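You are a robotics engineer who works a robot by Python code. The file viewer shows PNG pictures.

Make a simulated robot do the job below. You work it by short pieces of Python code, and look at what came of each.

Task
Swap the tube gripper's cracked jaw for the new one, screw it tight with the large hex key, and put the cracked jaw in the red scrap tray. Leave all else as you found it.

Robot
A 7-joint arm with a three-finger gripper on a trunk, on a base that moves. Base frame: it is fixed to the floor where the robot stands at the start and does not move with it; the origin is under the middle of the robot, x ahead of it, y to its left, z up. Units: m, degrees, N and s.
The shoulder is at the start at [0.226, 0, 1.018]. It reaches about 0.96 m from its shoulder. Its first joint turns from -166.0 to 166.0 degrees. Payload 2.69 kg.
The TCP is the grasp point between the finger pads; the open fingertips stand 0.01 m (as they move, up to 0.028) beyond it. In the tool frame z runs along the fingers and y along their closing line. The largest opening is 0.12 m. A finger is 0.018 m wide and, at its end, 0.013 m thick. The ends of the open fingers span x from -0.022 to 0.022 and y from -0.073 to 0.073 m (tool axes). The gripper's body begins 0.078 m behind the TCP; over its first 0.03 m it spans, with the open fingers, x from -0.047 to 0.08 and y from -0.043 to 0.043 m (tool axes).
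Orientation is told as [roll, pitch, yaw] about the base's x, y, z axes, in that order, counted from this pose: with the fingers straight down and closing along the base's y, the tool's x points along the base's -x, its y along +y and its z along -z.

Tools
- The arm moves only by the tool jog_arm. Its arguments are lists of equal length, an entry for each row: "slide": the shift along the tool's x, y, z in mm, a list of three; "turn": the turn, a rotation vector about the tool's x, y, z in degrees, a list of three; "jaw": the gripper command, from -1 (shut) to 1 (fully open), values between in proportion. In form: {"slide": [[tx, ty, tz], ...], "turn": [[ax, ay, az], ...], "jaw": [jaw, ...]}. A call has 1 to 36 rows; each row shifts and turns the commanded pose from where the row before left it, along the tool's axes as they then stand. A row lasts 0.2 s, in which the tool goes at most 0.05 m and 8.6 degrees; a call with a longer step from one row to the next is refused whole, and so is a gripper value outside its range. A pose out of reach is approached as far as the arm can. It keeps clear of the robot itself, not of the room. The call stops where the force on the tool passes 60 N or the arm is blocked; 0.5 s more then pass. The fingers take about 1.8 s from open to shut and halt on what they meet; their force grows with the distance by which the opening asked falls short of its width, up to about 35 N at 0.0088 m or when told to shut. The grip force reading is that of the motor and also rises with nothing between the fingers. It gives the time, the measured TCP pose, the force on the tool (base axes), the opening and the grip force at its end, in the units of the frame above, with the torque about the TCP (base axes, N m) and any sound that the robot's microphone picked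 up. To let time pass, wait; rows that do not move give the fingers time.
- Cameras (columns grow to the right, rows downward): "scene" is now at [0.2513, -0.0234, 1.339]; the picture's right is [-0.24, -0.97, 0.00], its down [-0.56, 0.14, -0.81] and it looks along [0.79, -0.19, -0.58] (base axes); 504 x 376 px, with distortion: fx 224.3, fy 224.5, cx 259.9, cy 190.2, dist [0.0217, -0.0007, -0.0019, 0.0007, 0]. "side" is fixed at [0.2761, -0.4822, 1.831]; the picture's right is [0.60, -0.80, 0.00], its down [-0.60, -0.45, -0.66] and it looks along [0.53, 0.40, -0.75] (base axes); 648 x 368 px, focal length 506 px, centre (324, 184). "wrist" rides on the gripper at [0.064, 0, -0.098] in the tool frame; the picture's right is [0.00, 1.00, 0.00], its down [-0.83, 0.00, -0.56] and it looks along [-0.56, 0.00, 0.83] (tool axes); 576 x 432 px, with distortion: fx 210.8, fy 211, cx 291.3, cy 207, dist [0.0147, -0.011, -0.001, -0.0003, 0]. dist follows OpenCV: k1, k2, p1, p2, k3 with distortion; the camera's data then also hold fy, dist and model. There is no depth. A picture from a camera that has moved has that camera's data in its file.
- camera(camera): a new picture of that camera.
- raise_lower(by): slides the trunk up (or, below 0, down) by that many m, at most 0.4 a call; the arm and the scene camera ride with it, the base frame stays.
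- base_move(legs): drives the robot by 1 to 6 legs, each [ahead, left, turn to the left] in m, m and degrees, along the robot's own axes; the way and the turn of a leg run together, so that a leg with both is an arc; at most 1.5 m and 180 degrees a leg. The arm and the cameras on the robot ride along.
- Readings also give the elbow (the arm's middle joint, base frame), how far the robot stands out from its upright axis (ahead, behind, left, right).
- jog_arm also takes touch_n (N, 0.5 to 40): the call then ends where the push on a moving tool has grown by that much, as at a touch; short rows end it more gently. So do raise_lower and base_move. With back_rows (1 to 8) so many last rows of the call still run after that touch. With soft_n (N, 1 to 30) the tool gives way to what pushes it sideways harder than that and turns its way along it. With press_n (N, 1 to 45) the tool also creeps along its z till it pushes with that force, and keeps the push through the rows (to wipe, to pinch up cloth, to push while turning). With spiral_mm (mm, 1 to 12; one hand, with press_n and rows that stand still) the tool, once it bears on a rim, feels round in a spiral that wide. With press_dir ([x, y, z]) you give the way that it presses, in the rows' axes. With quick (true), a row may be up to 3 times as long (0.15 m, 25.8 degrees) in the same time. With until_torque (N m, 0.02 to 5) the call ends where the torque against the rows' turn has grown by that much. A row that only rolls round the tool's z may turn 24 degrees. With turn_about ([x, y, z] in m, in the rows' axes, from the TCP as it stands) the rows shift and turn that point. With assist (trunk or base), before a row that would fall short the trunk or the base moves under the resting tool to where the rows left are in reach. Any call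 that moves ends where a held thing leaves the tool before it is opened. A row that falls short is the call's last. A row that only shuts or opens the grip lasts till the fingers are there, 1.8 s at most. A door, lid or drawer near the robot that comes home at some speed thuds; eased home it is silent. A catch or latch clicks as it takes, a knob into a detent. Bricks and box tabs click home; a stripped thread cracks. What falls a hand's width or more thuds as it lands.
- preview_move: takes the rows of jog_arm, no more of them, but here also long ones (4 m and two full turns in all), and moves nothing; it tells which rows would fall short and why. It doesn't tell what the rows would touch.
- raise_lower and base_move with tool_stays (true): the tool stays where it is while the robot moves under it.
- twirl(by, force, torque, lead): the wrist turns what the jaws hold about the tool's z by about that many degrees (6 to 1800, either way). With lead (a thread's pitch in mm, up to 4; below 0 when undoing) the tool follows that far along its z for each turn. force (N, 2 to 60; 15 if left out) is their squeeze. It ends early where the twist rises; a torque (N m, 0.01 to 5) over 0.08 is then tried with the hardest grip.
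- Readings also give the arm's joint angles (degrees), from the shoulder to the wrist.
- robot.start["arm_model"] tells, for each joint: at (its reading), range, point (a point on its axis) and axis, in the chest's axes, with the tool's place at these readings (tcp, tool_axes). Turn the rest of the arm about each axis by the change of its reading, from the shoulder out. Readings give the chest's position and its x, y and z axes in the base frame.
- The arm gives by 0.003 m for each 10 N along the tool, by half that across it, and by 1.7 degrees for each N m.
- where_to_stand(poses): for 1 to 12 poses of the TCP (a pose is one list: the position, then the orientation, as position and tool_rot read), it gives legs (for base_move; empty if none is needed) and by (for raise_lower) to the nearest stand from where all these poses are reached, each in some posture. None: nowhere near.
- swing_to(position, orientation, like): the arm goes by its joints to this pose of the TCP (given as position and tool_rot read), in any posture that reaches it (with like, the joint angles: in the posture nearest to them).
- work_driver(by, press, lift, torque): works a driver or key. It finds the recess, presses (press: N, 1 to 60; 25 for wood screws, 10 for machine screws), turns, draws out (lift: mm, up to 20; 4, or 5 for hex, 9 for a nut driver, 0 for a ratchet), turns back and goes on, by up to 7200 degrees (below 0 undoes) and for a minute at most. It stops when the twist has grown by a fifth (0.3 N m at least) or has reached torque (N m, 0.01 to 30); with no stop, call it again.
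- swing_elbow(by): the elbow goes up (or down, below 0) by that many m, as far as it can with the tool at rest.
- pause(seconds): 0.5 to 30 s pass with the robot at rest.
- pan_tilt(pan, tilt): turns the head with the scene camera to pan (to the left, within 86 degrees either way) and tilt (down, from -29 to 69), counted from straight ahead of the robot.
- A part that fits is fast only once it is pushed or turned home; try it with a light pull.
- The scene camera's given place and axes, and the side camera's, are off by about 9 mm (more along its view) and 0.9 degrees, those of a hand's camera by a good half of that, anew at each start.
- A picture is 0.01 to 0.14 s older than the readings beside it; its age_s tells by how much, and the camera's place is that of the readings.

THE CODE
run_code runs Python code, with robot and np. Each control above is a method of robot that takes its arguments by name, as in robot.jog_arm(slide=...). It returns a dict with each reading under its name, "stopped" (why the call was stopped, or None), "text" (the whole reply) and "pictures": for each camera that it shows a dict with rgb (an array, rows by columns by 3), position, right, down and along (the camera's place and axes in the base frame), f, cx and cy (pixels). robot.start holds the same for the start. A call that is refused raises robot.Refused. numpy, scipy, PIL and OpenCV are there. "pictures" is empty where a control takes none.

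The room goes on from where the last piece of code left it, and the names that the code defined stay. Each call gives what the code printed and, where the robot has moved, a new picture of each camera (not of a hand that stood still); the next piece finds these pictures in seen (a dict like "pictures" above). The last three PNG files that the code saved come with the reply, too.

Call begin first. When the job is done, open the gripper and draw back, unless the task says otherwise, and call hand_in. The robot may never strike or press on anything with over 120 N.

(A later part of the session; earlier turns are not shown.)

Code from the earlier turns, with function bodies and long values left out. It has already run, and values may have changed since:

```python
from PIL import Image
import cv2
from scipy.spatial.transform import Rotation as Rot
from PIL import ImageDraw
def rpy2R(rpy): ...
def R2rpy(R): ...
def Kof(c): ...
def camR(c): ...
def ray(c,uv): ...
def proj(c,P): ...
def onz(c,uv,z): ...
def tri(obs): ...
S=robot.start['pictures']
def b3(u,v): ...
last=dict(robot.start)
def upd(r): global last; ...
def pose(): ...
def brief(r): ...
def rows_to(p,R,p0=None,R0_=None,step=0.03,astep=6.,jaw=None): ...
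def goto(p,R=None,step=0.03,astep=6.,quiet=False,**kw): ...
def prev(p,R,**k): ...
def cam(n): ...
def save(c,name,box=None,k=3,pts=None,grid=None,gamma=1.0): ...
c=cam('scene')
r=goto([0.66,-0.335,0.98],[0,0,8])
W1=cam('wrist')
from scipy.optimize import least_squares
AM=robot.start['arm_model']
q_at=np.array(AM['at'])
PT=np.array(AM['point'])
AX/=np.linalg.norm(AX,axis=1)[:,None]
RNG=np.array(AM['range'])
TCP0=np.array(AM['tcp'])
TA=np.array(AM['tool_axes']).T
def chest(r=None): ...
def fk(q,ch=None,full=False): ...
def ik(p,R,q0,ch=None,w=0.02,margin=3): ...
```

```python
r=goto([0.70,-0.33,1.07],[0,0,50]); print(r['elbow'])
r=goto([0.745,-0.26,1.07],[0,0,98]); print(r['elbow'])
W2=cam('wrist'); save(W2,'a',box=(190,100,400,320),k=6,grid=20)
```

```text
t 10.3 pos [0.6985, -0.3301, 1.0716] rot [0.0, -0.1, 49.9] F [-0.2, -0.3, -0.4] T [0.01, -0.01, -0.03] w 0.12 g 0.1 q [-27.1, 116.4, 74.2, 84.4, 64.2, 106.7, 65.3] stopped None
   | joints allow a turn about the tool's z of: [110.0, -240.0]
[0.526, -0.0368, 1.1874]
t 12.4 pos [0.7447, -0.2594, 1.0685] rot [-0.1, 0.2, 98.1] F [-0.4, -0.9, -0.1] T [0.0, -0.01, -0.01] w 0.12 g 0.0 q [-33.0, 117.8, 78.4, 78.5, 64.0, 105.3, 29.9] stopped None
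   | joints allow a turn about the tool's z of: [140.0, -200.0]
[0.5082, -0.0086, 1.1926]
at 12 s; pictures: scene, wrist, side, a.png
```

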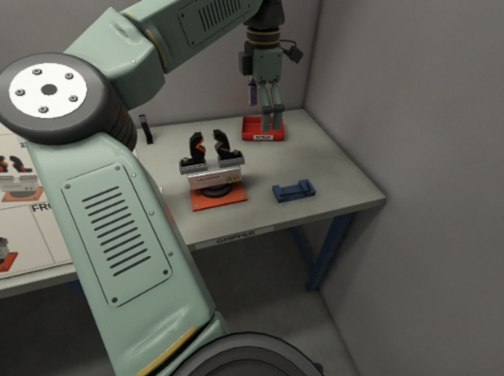

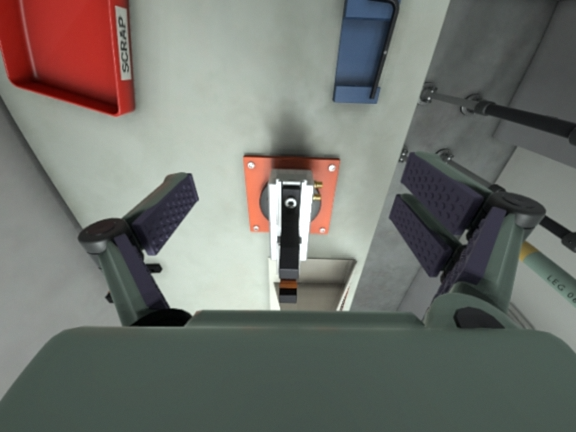

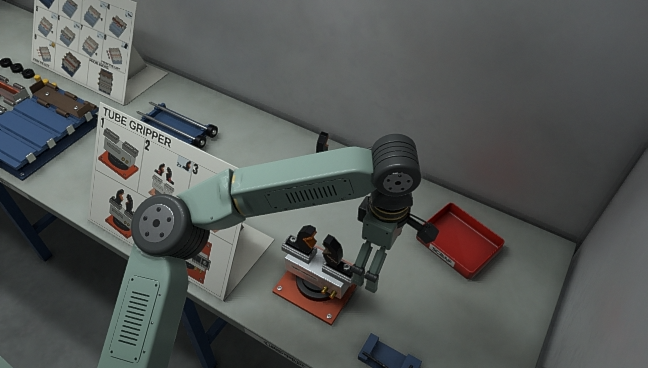

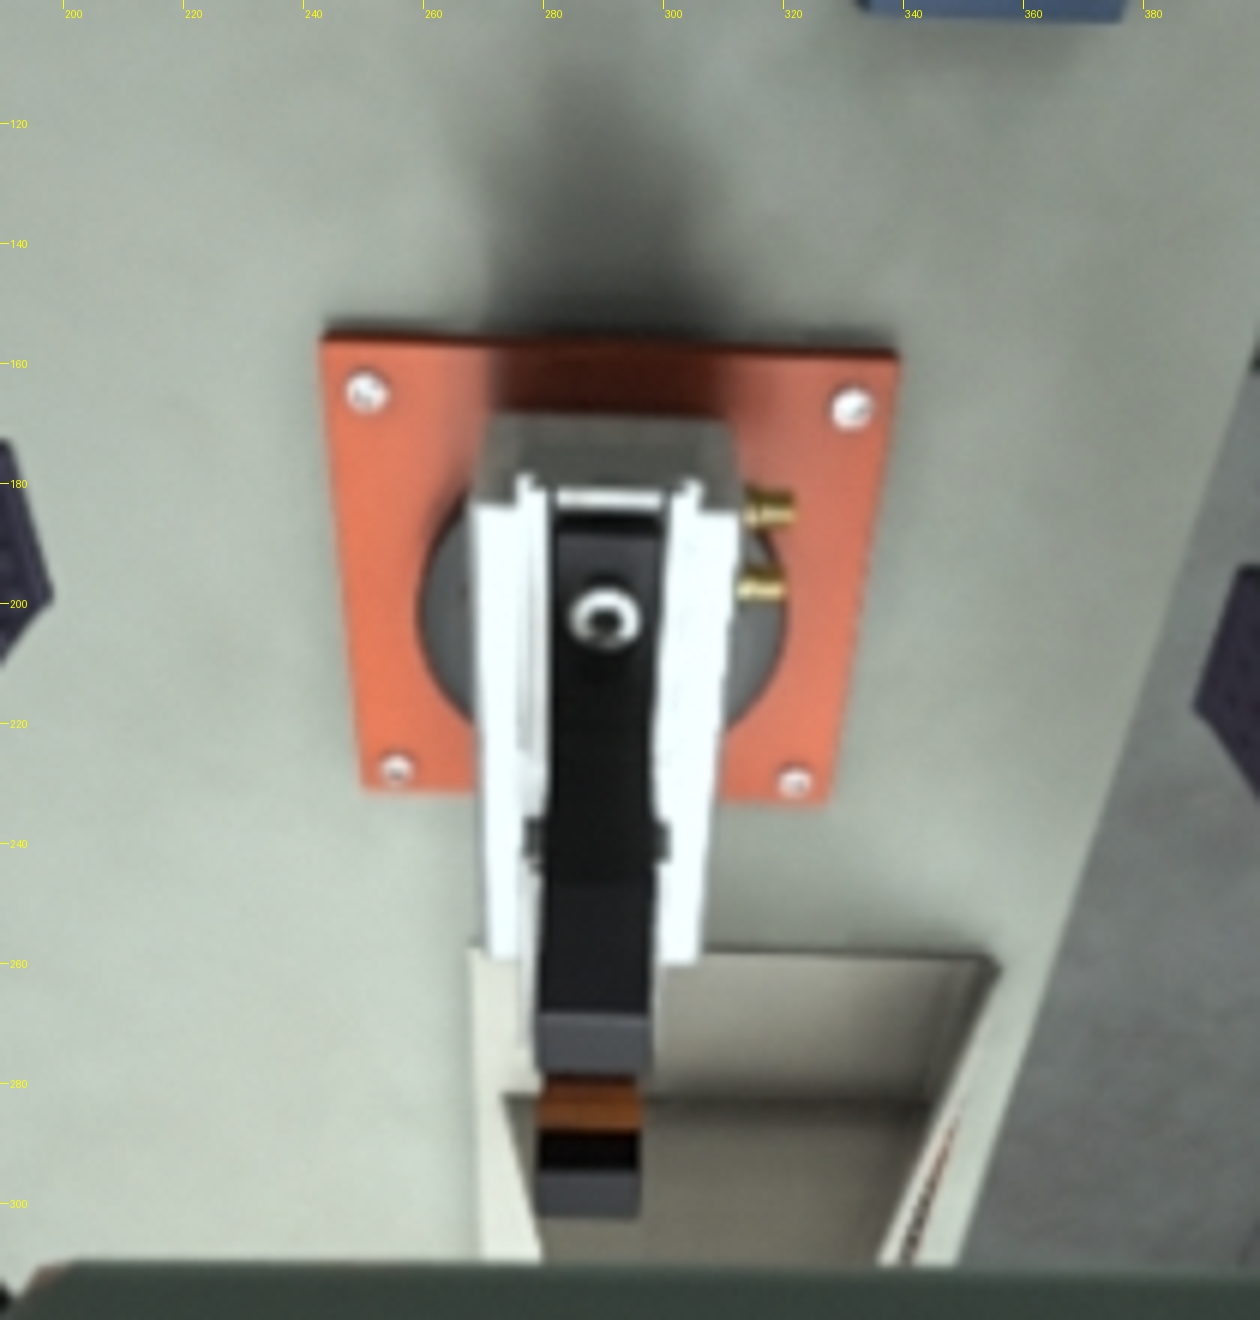

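```python
VIEWS=[]
def snap(tag):
    r=robot.camera(camera='wrist'); c=r['pictures']['wrist']; c=dict(c); c['tag']=tag; c['p']=np.array(last['position']); c['rot']=np.array(last['tool_rot']); c['q']=np.array(last['joint angles']); c['ch']=chest(); VIEWS.append(c); return c
snap('W2')
r=goto([0.74,-0.215,0.995],[0,0,98]); print(r['elbow'])
W3=snap('W3'); save(W3,'a',box=(210,110,370,320),k=6,grid=20,gamma=0.7)
r=goto([0.74,-0.24,1.08],[0,0,98],quiet=True)
r=goto([0.66,-0.2,1.08],[0,-10,50],quiet=True)
r=goto([0.64,-0.145,1.02],[0,-30,8]); print(r['elbow'])
W4=snap('W4'); save(W4,'b',box=(150,90,430,320),k=5,grid=20,gamma=0.7)
```

```text
t 13.4 pos [0.7398, -0.2153, 0.9947] rot [-0.2, 0.2, 97.9] F [0.0, -0.4, 0.1] T [0.03, -0.02, 0.0] w 0.12 g 0.0 q [-41.8, 112.0, 80.0, 90.3, 67.8, 98.9, 29.9] stopped None
   | joints allow a turn about the tool's z of: [140.0, -200.0]
[0.4976, 0.0441, 1.1583]
t 19.0 pos [0.6401, -0.1446, 1.0214] rot [-0.1, -30.1, 8.3] F [-0.6, 0.1, -0.2] T [-0.02, -0.01, 0.0] w 0.12 g 0.1 q [-67.5, 103.8, 57.8, 131.2, 87.4, 96.4, 105.5] stopped None
   | joints allow a turn about the tool's z of: [60.0, -270.0]
[0.3843, 0.1553, 1.1225]
at 19 s; pictures: scene, wrist, side, a.png, b.png
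```

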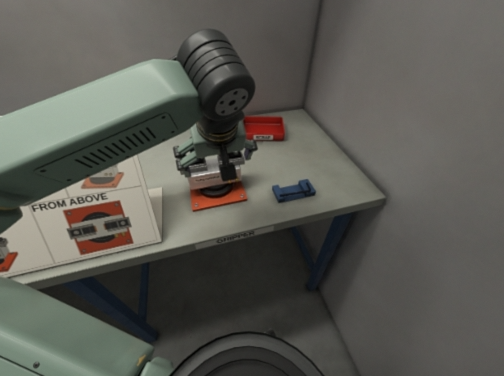

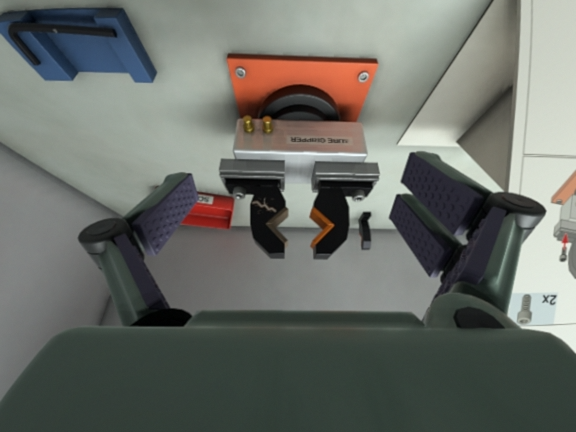

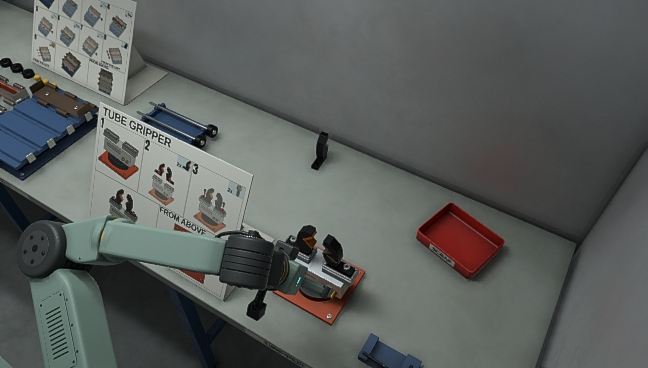

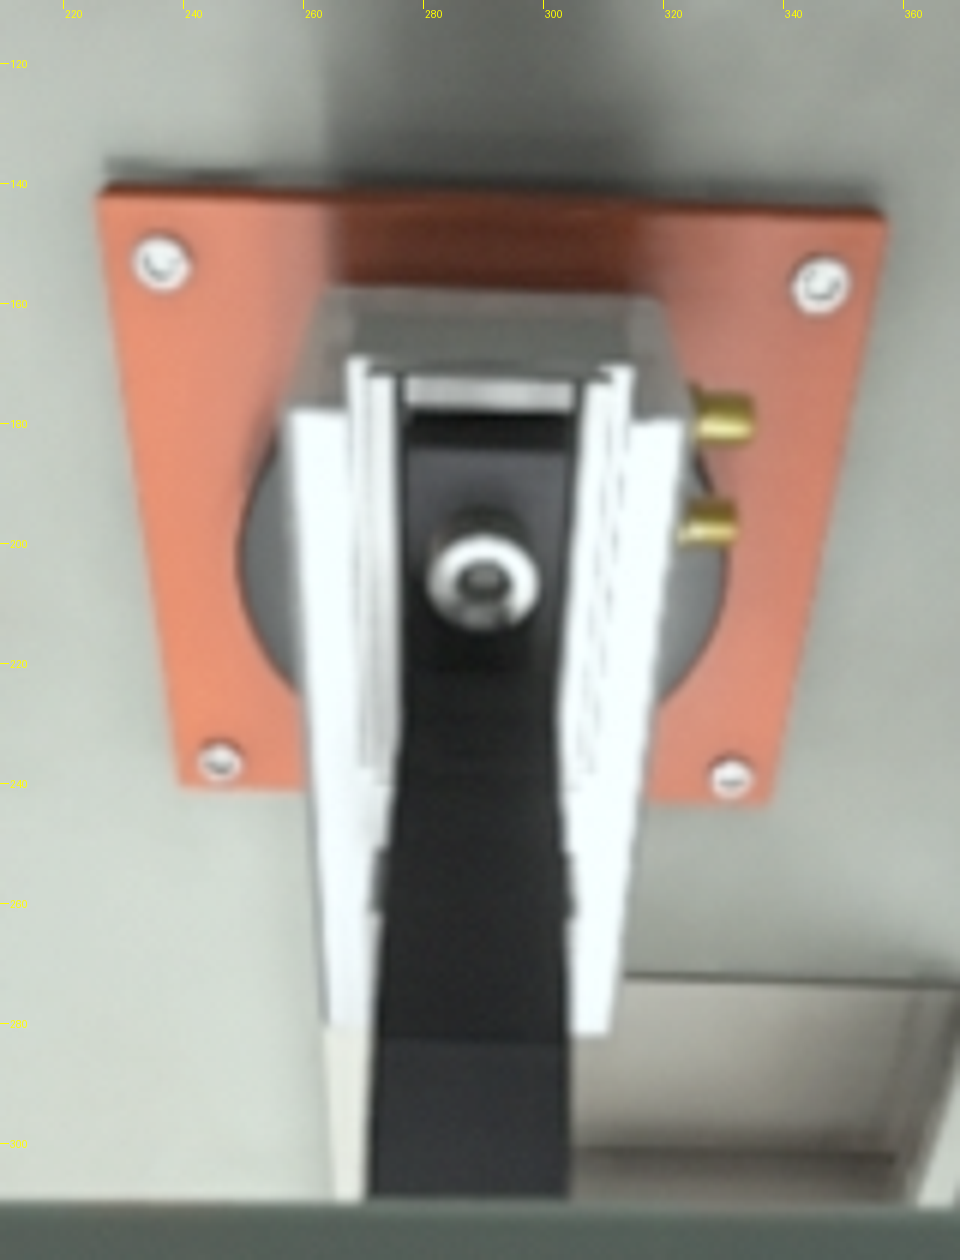

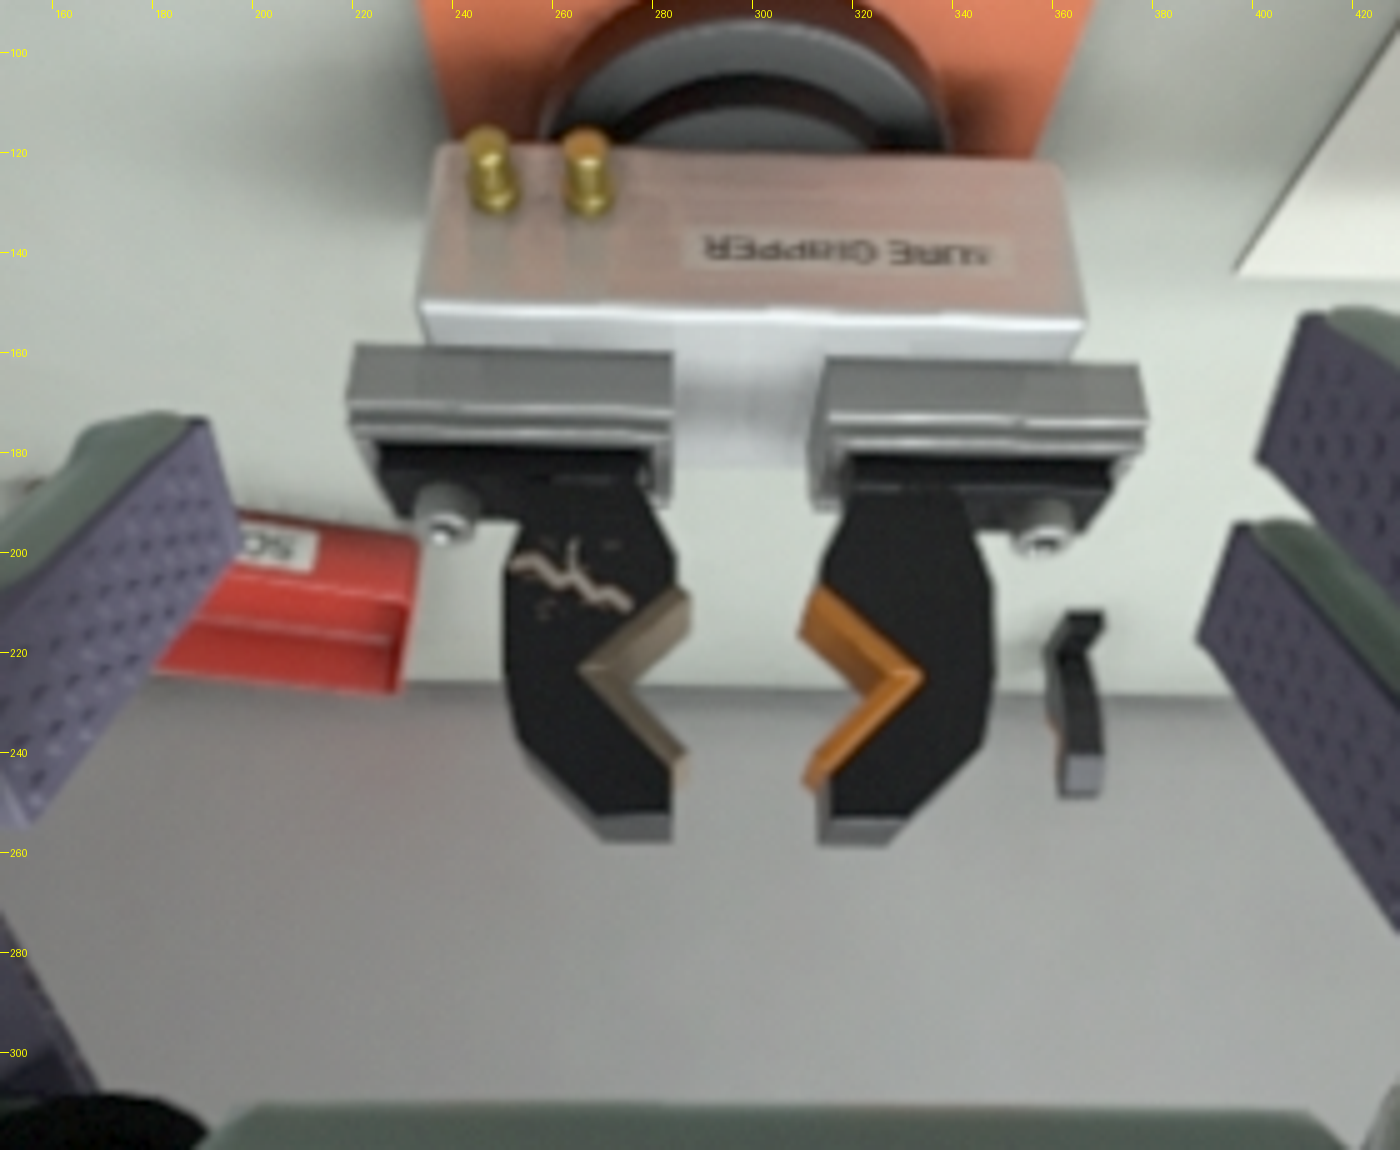

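```python
r=goto([0.67,-0.19,1.02],[0,-15,8]); snap('W5')
r=goto([0.68,-0.22,1.085],[0,0,8],quiet=True); snap('W6')
r=goto([0.71,-0.25,1.08],[0,0,55],quiet=True); snap('W7')
r=goto([0.78,-0.24,1.08],[0,0,143],quiet=True); snap('W8')
r=goto([0.78,-0.19,1.08],[0,0,188]); snap('W9'); print(r['elbow'])
def sheet(cs,name,cols=2,k=1.5):
    w,h=int(576*k),int(330*k)
    im=Image.new('RGB',(w*cols,h*((len(cs)+cols-1)//cols)))
    for i,c in enumerate(cs): im.paste(Image.fromarray(c['rgb'][:330]).resize((w,h),Image.BICUBIC),((i%cols)*w,(i//cols)*h))
    im.save(name+'.png')
sheet(VIEWS[3:],'a')
for v in VIEWS:
    R=rpy2R(v['rot']); print(v['tag'],R.T@(v['position']-v['p']),Rot.from_matrix(R.T@camR(v)).as_euler('xyz',degrees=True), (fk(v['q'],v['ch'])[0]-v['p'])*1000, v['ch'][0])
```

```text
t 20.2 pos [0.669, -0.1916, 1.0176] rot [0.1, -15.2, 7.7] F [0.1, -0.7, -0.2] T [-0.01, 0.01, -0.02] w 0.12 g 0.0 q [-54.5, 107.3, 64.5, 114.7, 77.8, 100.3, 107.8] stopped None
   | joints allow a turn about the tool's z of: [60.0, -280.0]
t 29.6 pos [0.7804, -0.1902, 1.0798] rot [0.3, 0.3, -171.8] F [0.0, -0.6, -0.2] T [0.02, -0.03, 0.01] w 0.12 g 0.0 q [-36.3, 120.1, 82.8, 70.1, 63.2, 105.4, -47.7] stopped None
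   | joints allow a turn about the tool's z of: [220.0, -120.0]
[0.4956, -0.0009, 1.2018]
W2 [ 0.0637 -0.0017 -0.0984] [-33.8715   0.0019  89.7217] [ 0.0858 -0.1923  0.4669] [ 0.1251 -0.151   1.0192]
W3 [ 0.0654 -0.0017 -0.0995] [-33.6885  -0.0545  89.6287] [-1.1203 -0.556   0.0255] [ 0.1252 -0.151   1.0192]
W4 [ 0.0632 -0.0009 -0.0995] [-33.7642  -0.0868  89.7979] [-0.9174 -1.7431  0.0386] [ 0.1252 -0.1511  1.0191]
W5 [ 0.0634 -0.0008 -0.0998] [-33.689    0.0114  89.7011] [-0.0145  0.3651  1.099 ] [ 0.125  -0.151   1.0191]
W6 [ 0.0643 -0.0002 -0.0988] [-33.939   -0.0784  89.7924] [-0.8118 -0.5741 -0.5532] [ 0.1251 -0.151   1.0191]
W7 [ 0.0642 -0.0016 -0.0991] [-33.771    0.0429  89.7871] [ 0.7463 -0.9235  0.8287] [ 0.1251 -0.151   1.0191]
W8 [ 0.0631 -0.0001 -0.098 ] [-33.5927   0.0282  89.8884] [-0.4855 -0.3596 -0.3778] [ 0.125  -0.151   1.0188]
W9 [ 0.0645  0.     -0.0996] [-33.7978  -0.1452  89.8468] [ 0.8496  0.2458 -0.4452] [ 0.1259 -0.1505  1.017 ]
at 30 s; pictures: scene, wrist, side, a.png
```

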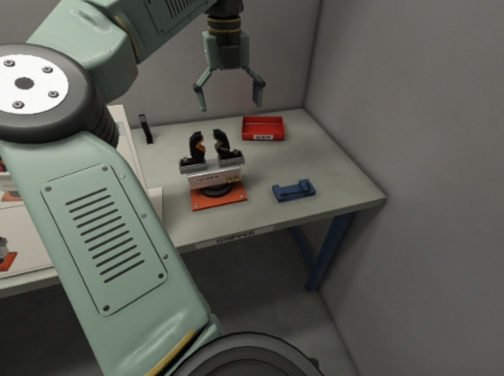

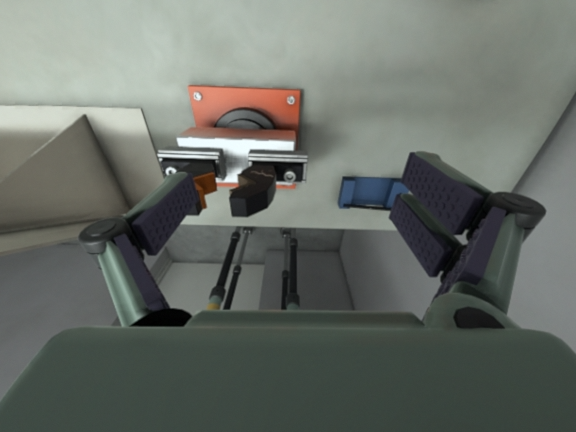

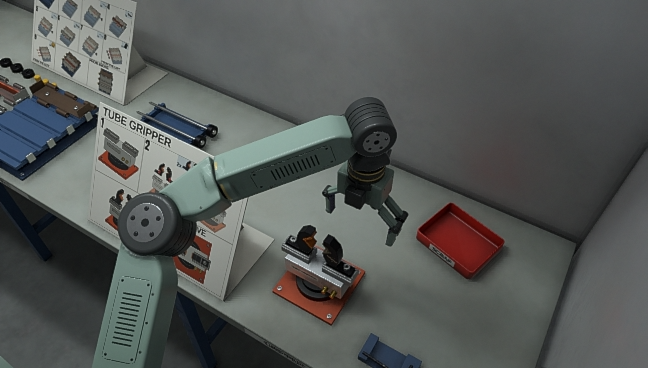

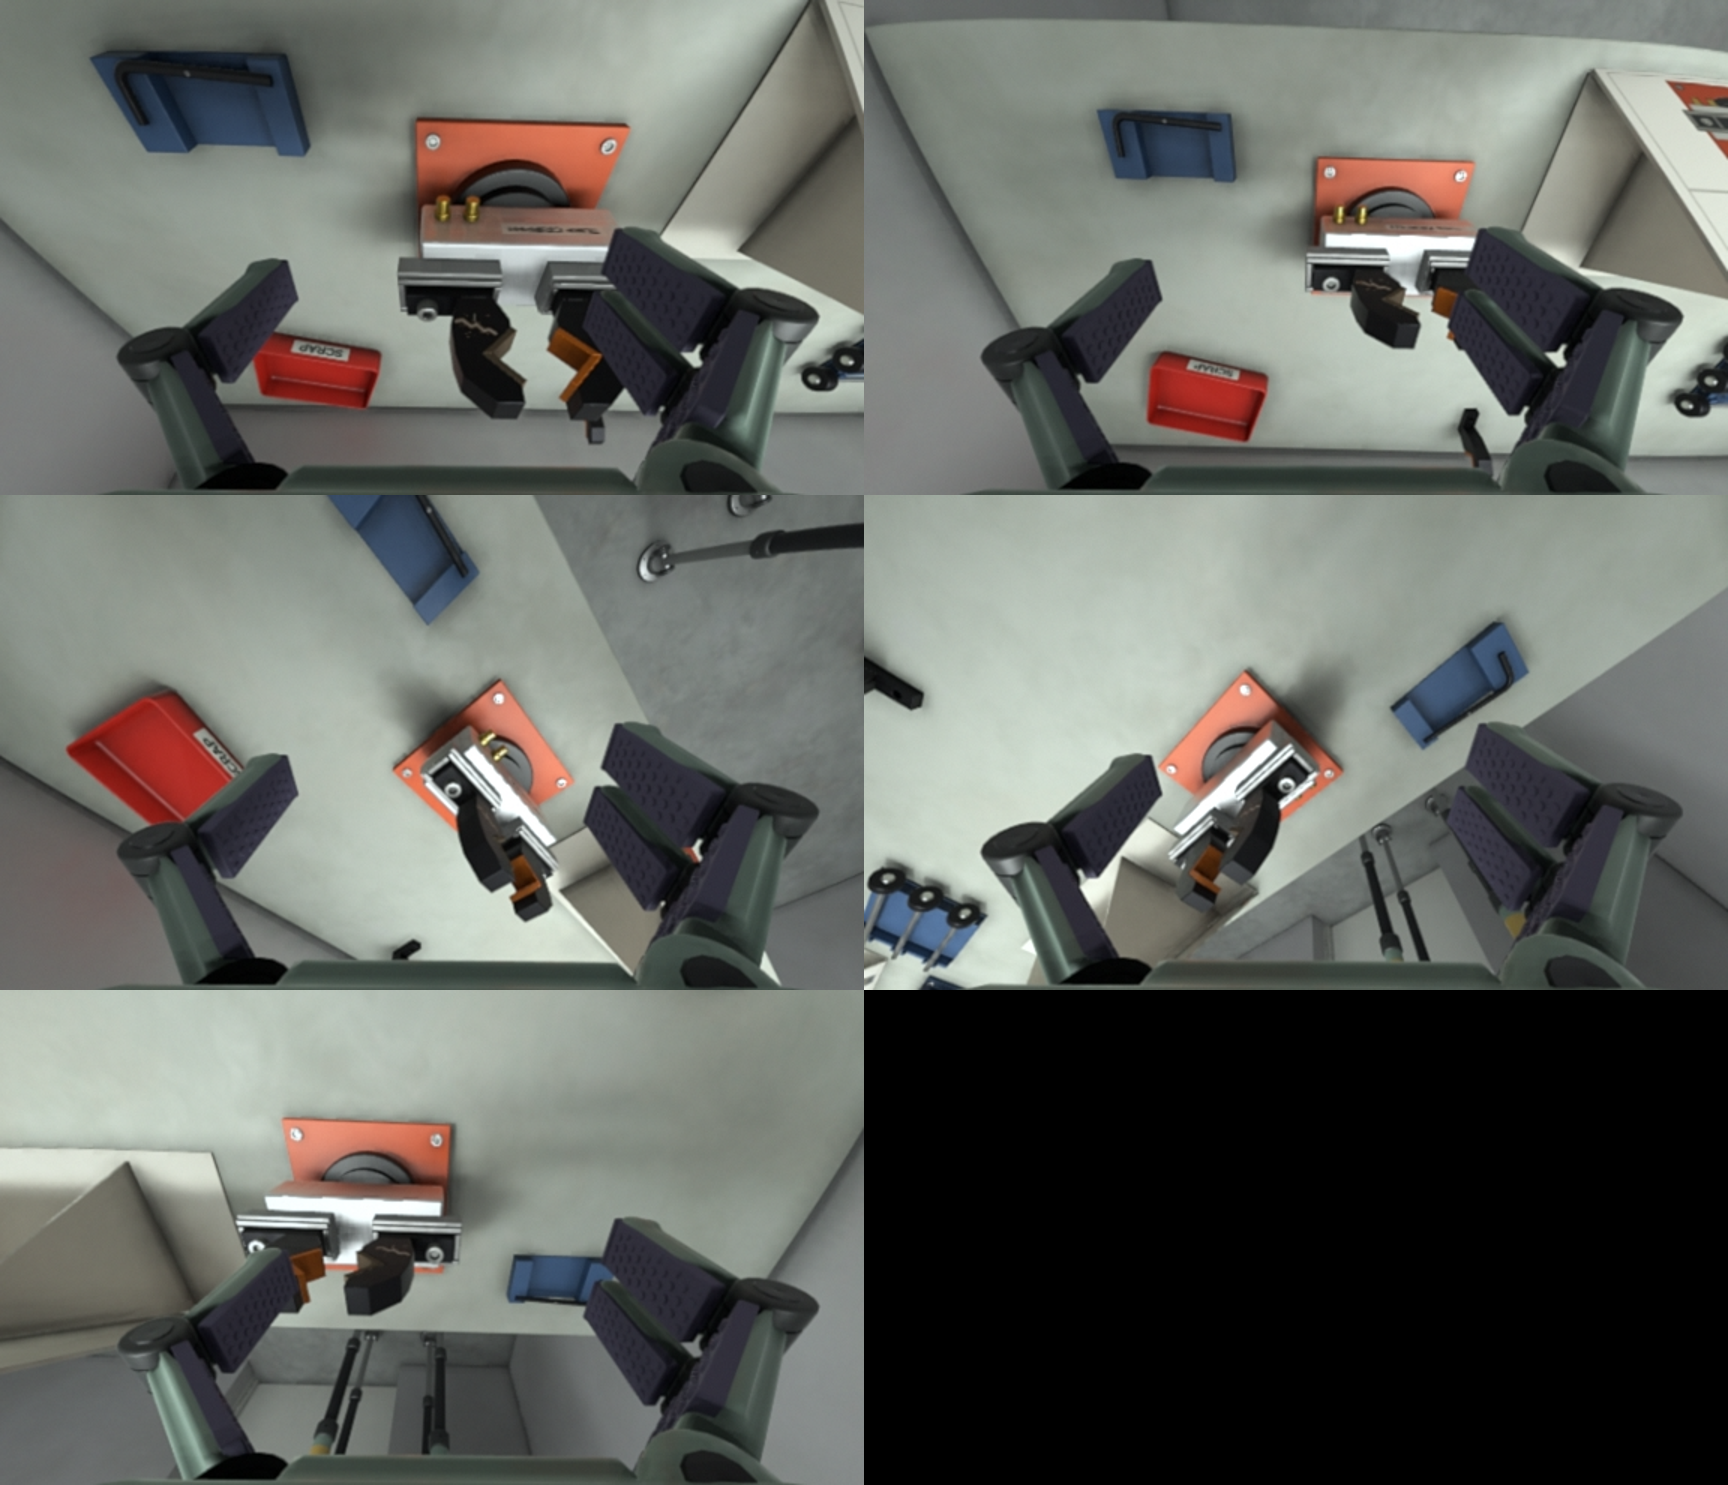

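```python
V={v['tag']:v for v in VIEWS}
def cr(u,v,o,k): return ((u+.5)/k-.5+o[0],(v+.5)/k-.5+o[1])
def sh(u,v): return (((u%864)+.5)/1.5-.5,((v%495)+.5)/1.5-.5)
OBS={'W5':dict(A=sh(433,142),B=sh(609,147),SR=sh(428,314),K=sh(187,73)),
'W6':dict(A=sh(1330,173),B=sh(1461,176),SR=sh(1331,285)),
'W7':dict(A=sh(498,699),B=sh(562,784),C=sh(407,773),SR=sh(453,790),K=sh(430,509)),
'W8':dict(C=sh(1245,690),D=sh(1171,770),A=sh(1329,774),SR=sh(1287,786)),
'W9':dict(D=sh(296,1134),C=sh(436,1140),SR=sh(435,1255),SL=sh(257,1247)),
'W2':{k:cr(*p,(190,100),6) for k,p in dict(C=(366,391),A=(851,409),D=(396,769),B=(795,781),SR=(605,619)).items()},
'W3':{k:cr(*p,(210,110),6) for k,p in dict(C=(161,263),A=(821,285),D=(220,761),B=(731,778),SR=(484,582)).items()},
'W4':dict(A=(240,72),B=(363,76),SR=cr(443,528,(150,90),5),SL=cr(1043,541,(150,90),5),K=(55,31))}
def tiles(items,name,h=12,k=8,cols=8,gamma=0.8):
    n=len(items);s=2*h*k
    im=Image.new('RGB',(s*min(cols,n),s*((n+cols-1)//cols)))
    for i,(lab,c,uv) in enumerate(items):
        M=np.array([[1/k,0,uv[0]-(s/2-.5)/k],[0,1/k,uv[1]-(s/2-.5)/k]])
        a=cv2.warpAffine(c['rgb'],M,(s,s),flags=cv2.INTER_CUBIC|cv2.WARP_INVERSE_MAP)
        t=Image.fromarray((255*(a/255.)**gamma).astype(np.uint8));d=ImageDraw.Draw(t)
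        d.line([(s/2-4,s/2),(s/2+4,s/2)],fill=(0,255,0));d.line([(s/2,s/2-4),(s/2,s/2+4)],fill=(0,255,0));d.text((2,2),lab,fill=(255,255,0))
        im.paste(t,((i%cols)*s,(i//cols)*s))
    im.save(name+'.png')
def refine_plate(c,uv):
    a=c['rgb'].astype(float);u,v=int(round(uv[0])),int(round(uv[1]));h=8
    p=cv2.resize(a[v-h:v+h+1,u-h:u+h+1],None,fx=8,fy=8,interpolation=cv2.INTER_CUBIC)
    m=((p[...,0]-p[...,2])/(p[...,0]+1)<0.28).astype(np.uint8)
    n,l,st,ce=cv2.connectedComponentsWithStats(m)
    i=l[(2*h+1)*4,(2*h+1)*4]
    if i==0 or st[i,4]>64*130: return uv
    return ((ce[i][0]+.5)/8-.5+u-h,(ce[i][1]+.5)/8-.5+v-h)
for t in OBS:
    for k in OBS[t]:
        if k in 'ABCD': OBS[t][k]=refine_plate(V[t],OBS[t][k])
tiles([(t+k,V[t],uv) for t in OBS for k,uv in OBS[t].items()],'a')
for v in VIEWS:
    p,R=fk(v['q'],(np.array([0.1251,-0.151,1.0191]),v['ch'][1])); print(v['tag'],R.T@(v['position']-p),Rot.from_matrix(R.T@camR(v)).as_euler('xyz',degrees=True))
```

```text
W2 [ 0.0635 -0.0015 -0.098 ] [-33.8783  -0.0532  89.7321]
W3 [ 0.0649 -0.0031 -0.0996] [-33.6314  -0.0073  89.5827]
W4 [ 0.0622  0.0002 -0.0989] [-33.7725   0.0562  89.6866]
W5 [ 0.0638 -0.0011 -0.0987] [-33.7218  -0.0322  89.7552]
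W6 [ 0.0633  0.     -0.0995] [-33.8492  -0.0131  89.7078]
W7 [ 0.0639 -0.0004 -0.0982] [-33.794   -0.0403  89.7286]
W8 [ 0.0635 -0.0008 -0.0979] [-33.7556   0.0081  89.73  ]
W9 [ 0.0646 -0.0003 -0.0979] [-33.8153  -0.1193  89.8213]
at 30 s; pictures: a.png
```

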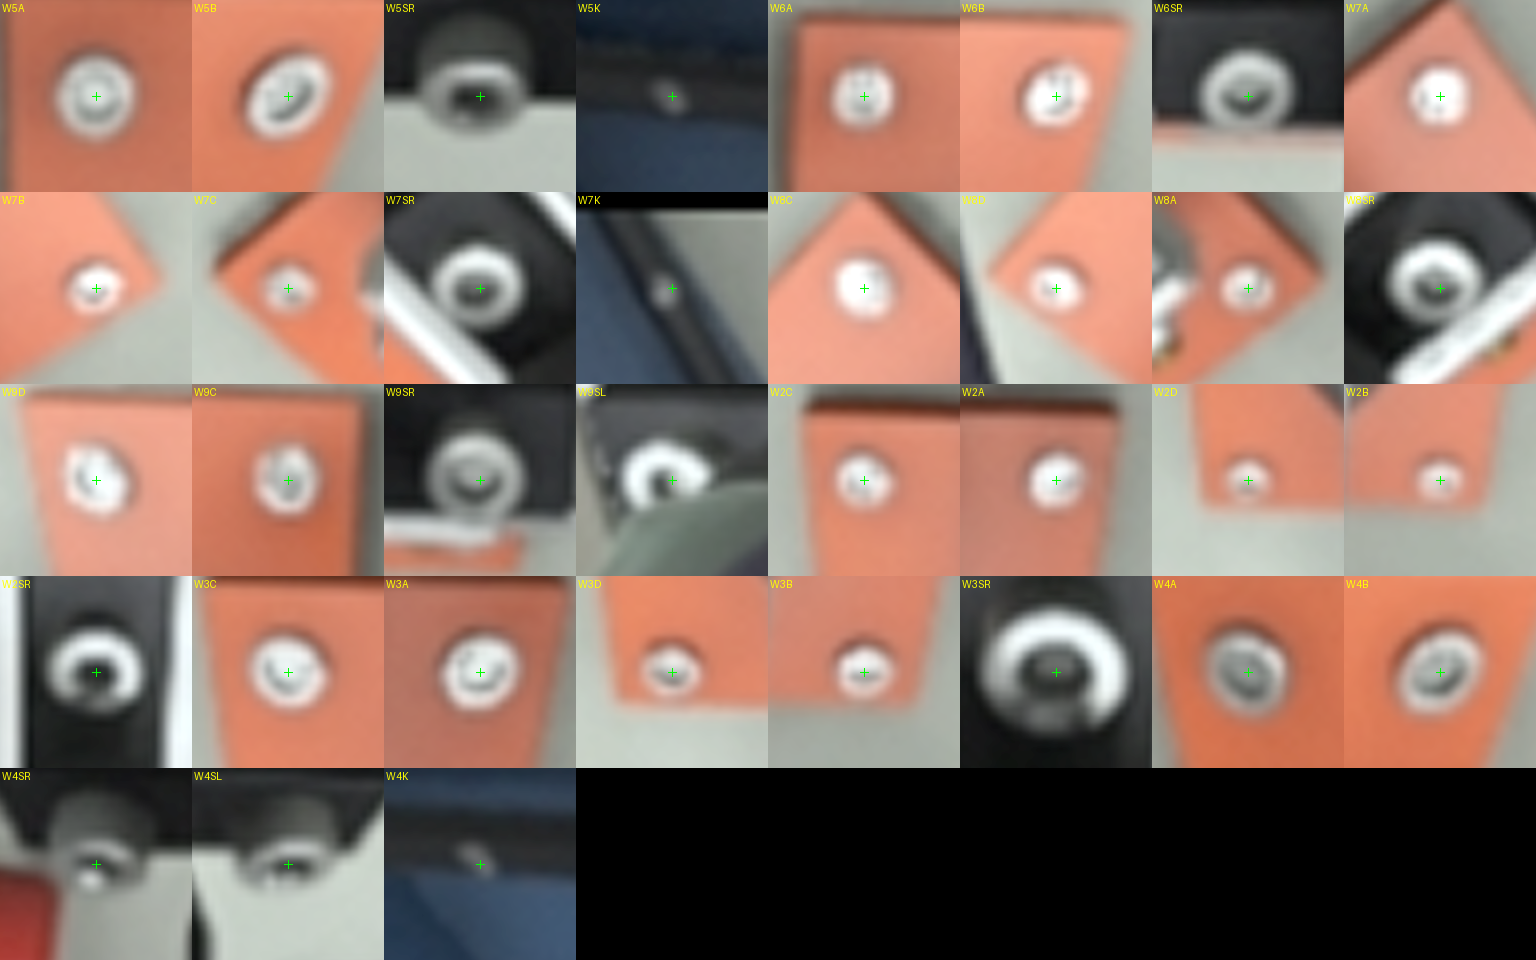

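```python
def nudge(t,k,dx,dy): OBS[t][k]=(OBS[t][k][0]+dx/8,OBS[t][k][1]+dy/8)
for a in [('W5','SR',-4,2),('W5','K',-2,0),('W6','SR',-1,-1),('W7','SR',-2,0),('W7','K',-7,3),('W8','SR',-4,-4),('W9','SR',-4,0),('W9','SL',-6,-2),('W2','SR',0,-2),('W3','SR',-2,-1),('W4','SR',2,1),('W4','SL',0,0),('W4','K',-4,-3)]: nudge(*a)
V['W1']=W1; OBS['W1']=dict(C=refine_plate(W1,cr(1168,847,(150,80),5)),K=cr(674,261,(150,80),5),B=refine_plate(W1,(524,172)))
def corr(c,x):
    d=dict(c);Rc=camR(c);d['position']=np.array(c['position'])+Rc@x[:3]/1000
    Rn=Rc@Rot.from_rotvec(x[3:6],degrees=True).as_matrix();d['right'],d['down'],d['along']=Rn.T
    return d
def bundle(perview=0.3):
    names=sorted({k for t in OBS for k in OBS[t]});ts=list(OBS)
    P0=np.array([tri([(V[t],OBS[t][k]) for t in OBS if k in OBS[t]])[0] for k in names])
    def f(x,show=False):
        res=[x[:3]/5,x[3:6]/0.6];P=x[6:6+3*len(names)].reshape(-1,3)/1000;E=x[6+3*len(names):].reshape(-1,6)
        for i,t in enumerate(ts):
            c=corr(corr(V[t],x[:6]),E[i]*np.array([1,1,1,.2,.2,.2])*perview);res.append(E[i])
            e=np.array([proj(c,P[names.index(k)])[0]-uv for k,uv in OBS[t].items()])
            if show: print(t,np.round(e.ravel(),2),np.round(E[i]*perview,2))
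            res.append(e.ravel()/0.25)
        return np.concatenate(res)
    s=least_squares(f,np.r_[np.zeros(6),P0.ravel()*1000,np.zeros(6*len(ts))])
    f(s.x,True);cov=np.linalg.inv(s.jac.T@s.jac)
    print('mount',s.x[:6],'sd',np.sqrt(np.diag(cov))[:6],'cost',2*s.cost)
    return s.x[:6],dict(zip(names,s.x[6:6+3*len(names)].reshape(-1,3)/1000))
for pv in (0.01,0.6):
    XM,PTS=bundle(pv); print(PTS)
```

```text
W5 [ 0.34  0.89  0.01  0.84 -0.1   0.71  0.34  1.17] [ 0.    0.01  0.   -0.01  0.   -0.  ]
W6 [-0.32 -0.29 -0.09 -0.22 -0.47 -0.91] [-0. -0. -0.  0. -0. -0.]
W7 [-0.38  0.12 -0.1   0.58 -0.2   0.48 -0.62  0.24  0.36 -0.3 ] [-0.  0. -0. -0. -0.  0.]
W8 [-0.15 -0.39 -0.26 -0.05  0.02  0.01 -0.47  0.05] [-0. -0. -0.  0. -0. -0.]
W9 [ 0.47 -0.41  0.21 -0.49 -0.56 -0.72 -0.1   0.03] [-0. -0. -0.  0. -0.  0.]
W2 [ 0.1  -0.56  0.19 -0.42  0.01  0.2   0.12  0.18 -0.13  0.11] [ 0. -0. -0.  0.  0.  0.]
W3 [ 1.23  0.34  0.15  0.54  0.59  0.3  -0.05  0.37  0.77  0.22] [ 0.  0.  0. -0.  0.  0.]
W4 [-0.16 -0.64 -0.37 -0.7  -0.46 -0.36 -0.1  -0.06 -0.19 -0.12] [-0. -0. -0.  0. -0. -0.]
W1 [ 0.11  0.43 -0.11 -0.87 -0.04 -0.4 ] [-0. -0. -0.  0.  0. -0.]
mount [-0.2938  9.4594 -2.8274  0.4012 -0.555  -0.2627] sd [0.2629 0.5025 0.3406 0.0747 0.0609 0.0713] cost 243.27189204497589
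{'A': array([ 0.6775, -0.1969,  0.8649]), 'B': array([ 0.6637, -0.0706,  0.8642]), 'C': array([ 0.8026, -0.183 ,  0.8654]), 'D': array([ 0.7886, -0.0572,  0.8651]), 'K': array([ 0.6544, -0.345 ,  0.8806]), 'SL': array([ 0.7261, -0.0626,  0.9738]), 'SR': array([ 0.7399, -0.1909,  0.9744])}
W5 [ 0.15 -0.01  0.02  0.03 -0.07 -0.02 -0.07  0.1 ] [ 0.06  0.6   0.1  -0.45  0.2  -0.08]
W6 [-0.03  0.09  0.08  0.   -0.1  -0.15] [-0.32 -0.38 -0.    0.25 -0.17  0.02]
W7 [ 0.01 -0.09  0.1   0.03  0.08  0.14 -0.23  0.03 -0.   -0.03] [-0.5   0.21 -0.28 -0.17 -0.08 -0.06]
W8 [-0.08 -0.13 -0.09  0.03  0.08  0.11  0.07  0.  ] [-0.03 -0.04 -0.33  0.07 -0.22 -0.04]
W9 [ 0.01  0.06  0.    0.01 -0.05 -0.14  0.04 -0.02] [ 0.01 -0.5   0.19  0.25  0.14 -0.06]
W2 [-0.01 -0.24  0.04 -0.15 -0.04  0.05  0.11  0.07 -0.07  0.22] [-0.04  0.04 -0.41  0.26  0.12  0.06]
W3 [ 0.19  0.05 -0.15  0.13  0.01 -0.11 -0.17 -0.03  0.15  0.02] [ 0.79  0.53  0.88 -0.35  0.11  0.33]
W4 [-0.12 -0.02 -0.11 -0.01  0.08  0.03  0.04  0.03  0.04 -0.08] [-0.34 -0.41 -0.12  0.3  -0.42 -0.07]
W1 [ 0.03  0.1   0.06 -0.   -0.03 -0.07] [ 0.34  0.03 -0.04 -0.17  0.25 -0.11]
mount [-1.4342  5.9565 -0.6605 -0.026  -0.3978  0.0324] sd [0.657  1.4048 1.663  0.1394 0.1751 0.2191] cost 25.73512579072373
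{'A': array([ 0.6777, -0.1967,  0.8641]), 'B': array([ 0.6642, -0.0716,  0.8641]), 'C': array([ 0.8023, -0.1833,  0.8643]), 'D': array([ 0.7888, -0.0583,  0.8638]), 'K': array([ 0.6553, -0.3445,  0.8766]), 'SL': array([ 0.7277, -0.0631,  0.9708]), 'SR': array([ 0.7403, -0.1912,  0.9717])}
at 30 s; pictures: none, as the robot has not moved
```

```python
MN_t=np.mean([rpy2R(v['rot']).T@(v['position']-v['p']) for v in VIEWS]+[fk(v['q'],v['ch'])[1].T@(v['position']-fk(v['q'],v['ch'])[0]) for v in VIEWS],axis=0)
MN_R=Rot.from_matrix([rpy2R(v['rot']).T@camR(v) for v in VIEWS]).mean().as_matrix()
print(MN_t)
def fuse(v):
    R1=rpy2R(v['rot']);p1=v['p'];p2,R2=fk(v['q'],v['ch']);R3=camR(v)@MN_R.T
    R=Rot.from_matrix([R1,R2,R3]).mean(weights=[.5,1,1]).as_matrix()
    p3=v['position']-R@MN_t
    return (p1+p2+p3)/3,R
def fcam(v,x=None):
    p,R=fuse(v);d=dict(v);d['position']=p+R@MN_t;d['right'],d['down'],d['along']=(R@MN_R).T;d['tp']=p;d['tR']=R
    return d if x is None else corr(d,x)
for v in VIEWS:
    p,R=fuse(v);print(v['tag'],((v['p']-p)*1000).round(1),((fk(v['q'],v['ch'])[0]-p)*1000).round(1),((v['position']-R@MN_t-p)*1000).round(1))
    V[v['tag']]=fcam(v)
for pv in (0.01,0.35):
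    XM,PTS=bundle(pv); print(PTS)
```

```text
[ 0.0638 -0.0008 -0.099 ]
W2 [-0.3 -0.   0. ] [-0.2 -0.2  0.5] [ 0.4  0.2 -0.5]
W3 [ 0.   0.7 -0.2] [-1.1  0.1 -0.1] [ 1.1 -0.8  0.3]
W4 [ 0.2  0.6 -0.3] [-0.7 -1.1 -0.2] [0.5 0.4 0.5]
W5 [-0.  -0.2 -0.6] [-0.   0.2  0.5] [ 0.1 -0.   0.2]
W6 [0.4 0.  0.2] [-0.4 -0.5 -0.3] [0.  0.5 0.1]
W7 [-0.4  0.5 -0.3] [ 0.4 -0.4  0.5] [-0.  -0.2 -0.2]
W8 [0.4 0.2 0.5] [-0.1 -0.2  0.1] [-0.3 -0.  -0.6]
W9 [-0.6  0.1 -0.1] [ 0.3  0.4 -0.5] [ 0.3 -0.5  0.6]
W5 [ 0.28  0.6   0.11  0.59 -0.05  0.51  0.14  0.83] [ 0.  0.  0. -0.  0. -0.]
W6 [-0.07 -0.23  0.03 -0.23 -0.14 -0.7 ] [-0. -0. -0.  0. -0. -0.]
W7 [-0.23 -0.04 -0.07  0.19 -0.13  0.29 -0.54  0.04  0.15 -0.16] [-0.  0. -0. -0. -0.  0.]
W8 [ 0.04 -0.19  0.05 -0.08  0.17  0.09 -0.01  0.09] [ 0. -0. -0.  0.  0.  0.]
W9 [ 0.1  -0.11 -0.01 -0.2  -0.36 -0.13 -0.01  0.  ] [-0. -0. -0.  0. -0.  0.]
W2 [-0.03 -0.15 -0.   -0.04 -0.13  0.28  0.07  0.16 -0.26  0.36] [-0.  0. -0. -0. -0. -0.]
W3 [ 0.58  0.05  0.05  0.09  0.22 -0.02  0.04 -0.14  0.26 -0.11] [ 0. -0.  0.  0.  0.  0.]
W4 [-0.1  -0.38 -0.16 -0.31 -0.08 -0.24 -0.   -0.   -0.16 -0.27] [-0. -0. -0.  0. -0.  0.]
W1 [ 0.05  0.18  0.06 -0.42 -0.   -0.18] [ 0. -0. -0.  0.  0. -0.]
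mount [-0.7459  7.1152 -1.8642  0.1197 -0.4346 -0.2157] sd [0.2624 0.501  0.3384 0.0741 0.0607 0.0709] cost 80.16843408661074
{'A': array([ 0.6771, -0.1969,  0.8642]), 'B': array([ 0.6632, -0.0714,  0.864 ]), 'C': array([ 0.8022, -0.1829,  0.8642]), 'D': array([ 0.7882, -0.0577,  0.8646]), 'K': array([ 0.6545, -0.3448,  0.8782]), 'SL': array([ 0.7265, -0.0628,  0.9716]), 'SR': array([ 0.7396, -0.1909,  0.9725])}
W5 [ 0.14 -0.    0.08  0.04 -0.08  0.02 -0.08  0.13] [ 0.06  0.41  0.03 -0.29  0.14 -0.05]
W6 [-0.03  0.08  0.03  0.03 -0.04 -0.23] [-0.07 -0.24  0.02  0.16 -0.06 -0.  ]
W7 [ 0.01 -0.11  0.1   0.04  0.04  0.16 -0.25 -0.01 -0.02 -0.01] [-0.28  0.05 -0.06 -0.08 -0.14 -0.05]
W8 [-0.05 -0.11 -0.02 -0.02  0.03  0.11  0.07  0.02] [ 0.06 -0.02 -0.06  0.04  0.02  0.04]
W9 [-0.01  0.04  0.   -0.03 -0.05 -0.06  0.05 -0.02] [-0.   -0.11  0.04  0.08  0.03 -0.01]
W2 [ 0.02 -0.21  0.01 -0.1  -0.04  0.08  0.1   0.05 -0.11  0.21] [-0.1   0.1  -0.11 -0.02 -0.04  0.02]
W3 [ 0.2   0.05 -0.13  0.11  0.02 -0.07 -0.1  -0.08  0.09 -0.01] [ 0.25  0.05  0.27 -0.03  0.11  0.07]
W4 [-0.13 -0.03 -0.1   0.02  0.11  0.03  0.05  0.03  0.02 -0.11] [-0.07 -0.16 -0.13  0.15 -0.17  0.04]
W1 [ 0.03  0.1   0.08 -0.02 -0.04 -0.08] [ 0.14 -0.04 -0.   -0.01  0.08 -0.04]
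mount [-1.373   5.9221 -0.918  -0.0088 -0.3475 -0.0569] sd [0.4905 1.0359 1.0962 0.1195 0.1285 0.1628] cost 18.15767214054261
{'A': array([ 0.6772, -0.1968,  0.8638]), 'B': array([ 0.6635, -0.0716,  0.8638]), 'C': array([ 0.802 , -0.1832,  0.8638]), 'D': array([ 0.7883, -0.0582,  0.8638]), 'K': array([ 0.655 , -0.3447,  0.8764]), 'SL': array([ 0.7271, -0.063 ,  0.9705]), 'SR': array([ 0.7399, -0.1911,  0.9715])}
at 30 s; pictures: none, as the robot has not moved
```

```python
def toolcam(x):
    d=dict(V['W3']);d['position']=MN_t.copy();d['right'],d['down'],d['along']=MN_R.T
    return corr(d,x)
def onplane(c,uv,P,n):
    o,d=ray(c,uv);n=np.array(n,float); return o+d*((np.array(P)-o)@n)/(d@n)
for x in (np.zeros(6),XM):
    TC=toolcam(x);print('cam',TC['position'])
    for uv,y in [((191.2,173),-.06),((198.6,199.6),-.06),((409.6,152.2),.06),((401,182.6),.06),((396.6,194.2),.06),((388.6,218.6),.06)]:
        print(onplane(TC,uv,[0,y,0],[0,1,0])*1000)
C={t:corr(V[t],XM) for t in V}
save(C['W5'],'a',box=(50,20,220,115),k=10,grid=10,gamma=0.6)
save(C['W1'],'b',box=(215,105,350,185),k=12,grid=10,gamma=0.6)
save(C['W4'],'c',box=(210,150,320,270),k=10,grid=10,gamma=0.55)
```

```text
cam [ 0.0638 -0.0008 -0.099 ]
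[ 10.5838 -60.      16.3625]
[ -7.7973 -60.      16.1749]
[26.9489 60.      7.0305]
[10.1917 60.      5.7887]
[ 2.4485 60.      6.3658]
[-15.1109  60.       6.3991]
cam [ 0.0594 -0.0022 -0.103 ]
[  8.1841 -60.       7.8741]
[ -9.4906 -60.       7.6056]
[21.1025 60.      6.914 ]
[ 3.7442 60.      5.6913]
[-4.2908 60.      6.3287]
[-22.5246  60.       6.4415]
at 30 s; pictures: a.png, b.png, c.png
```

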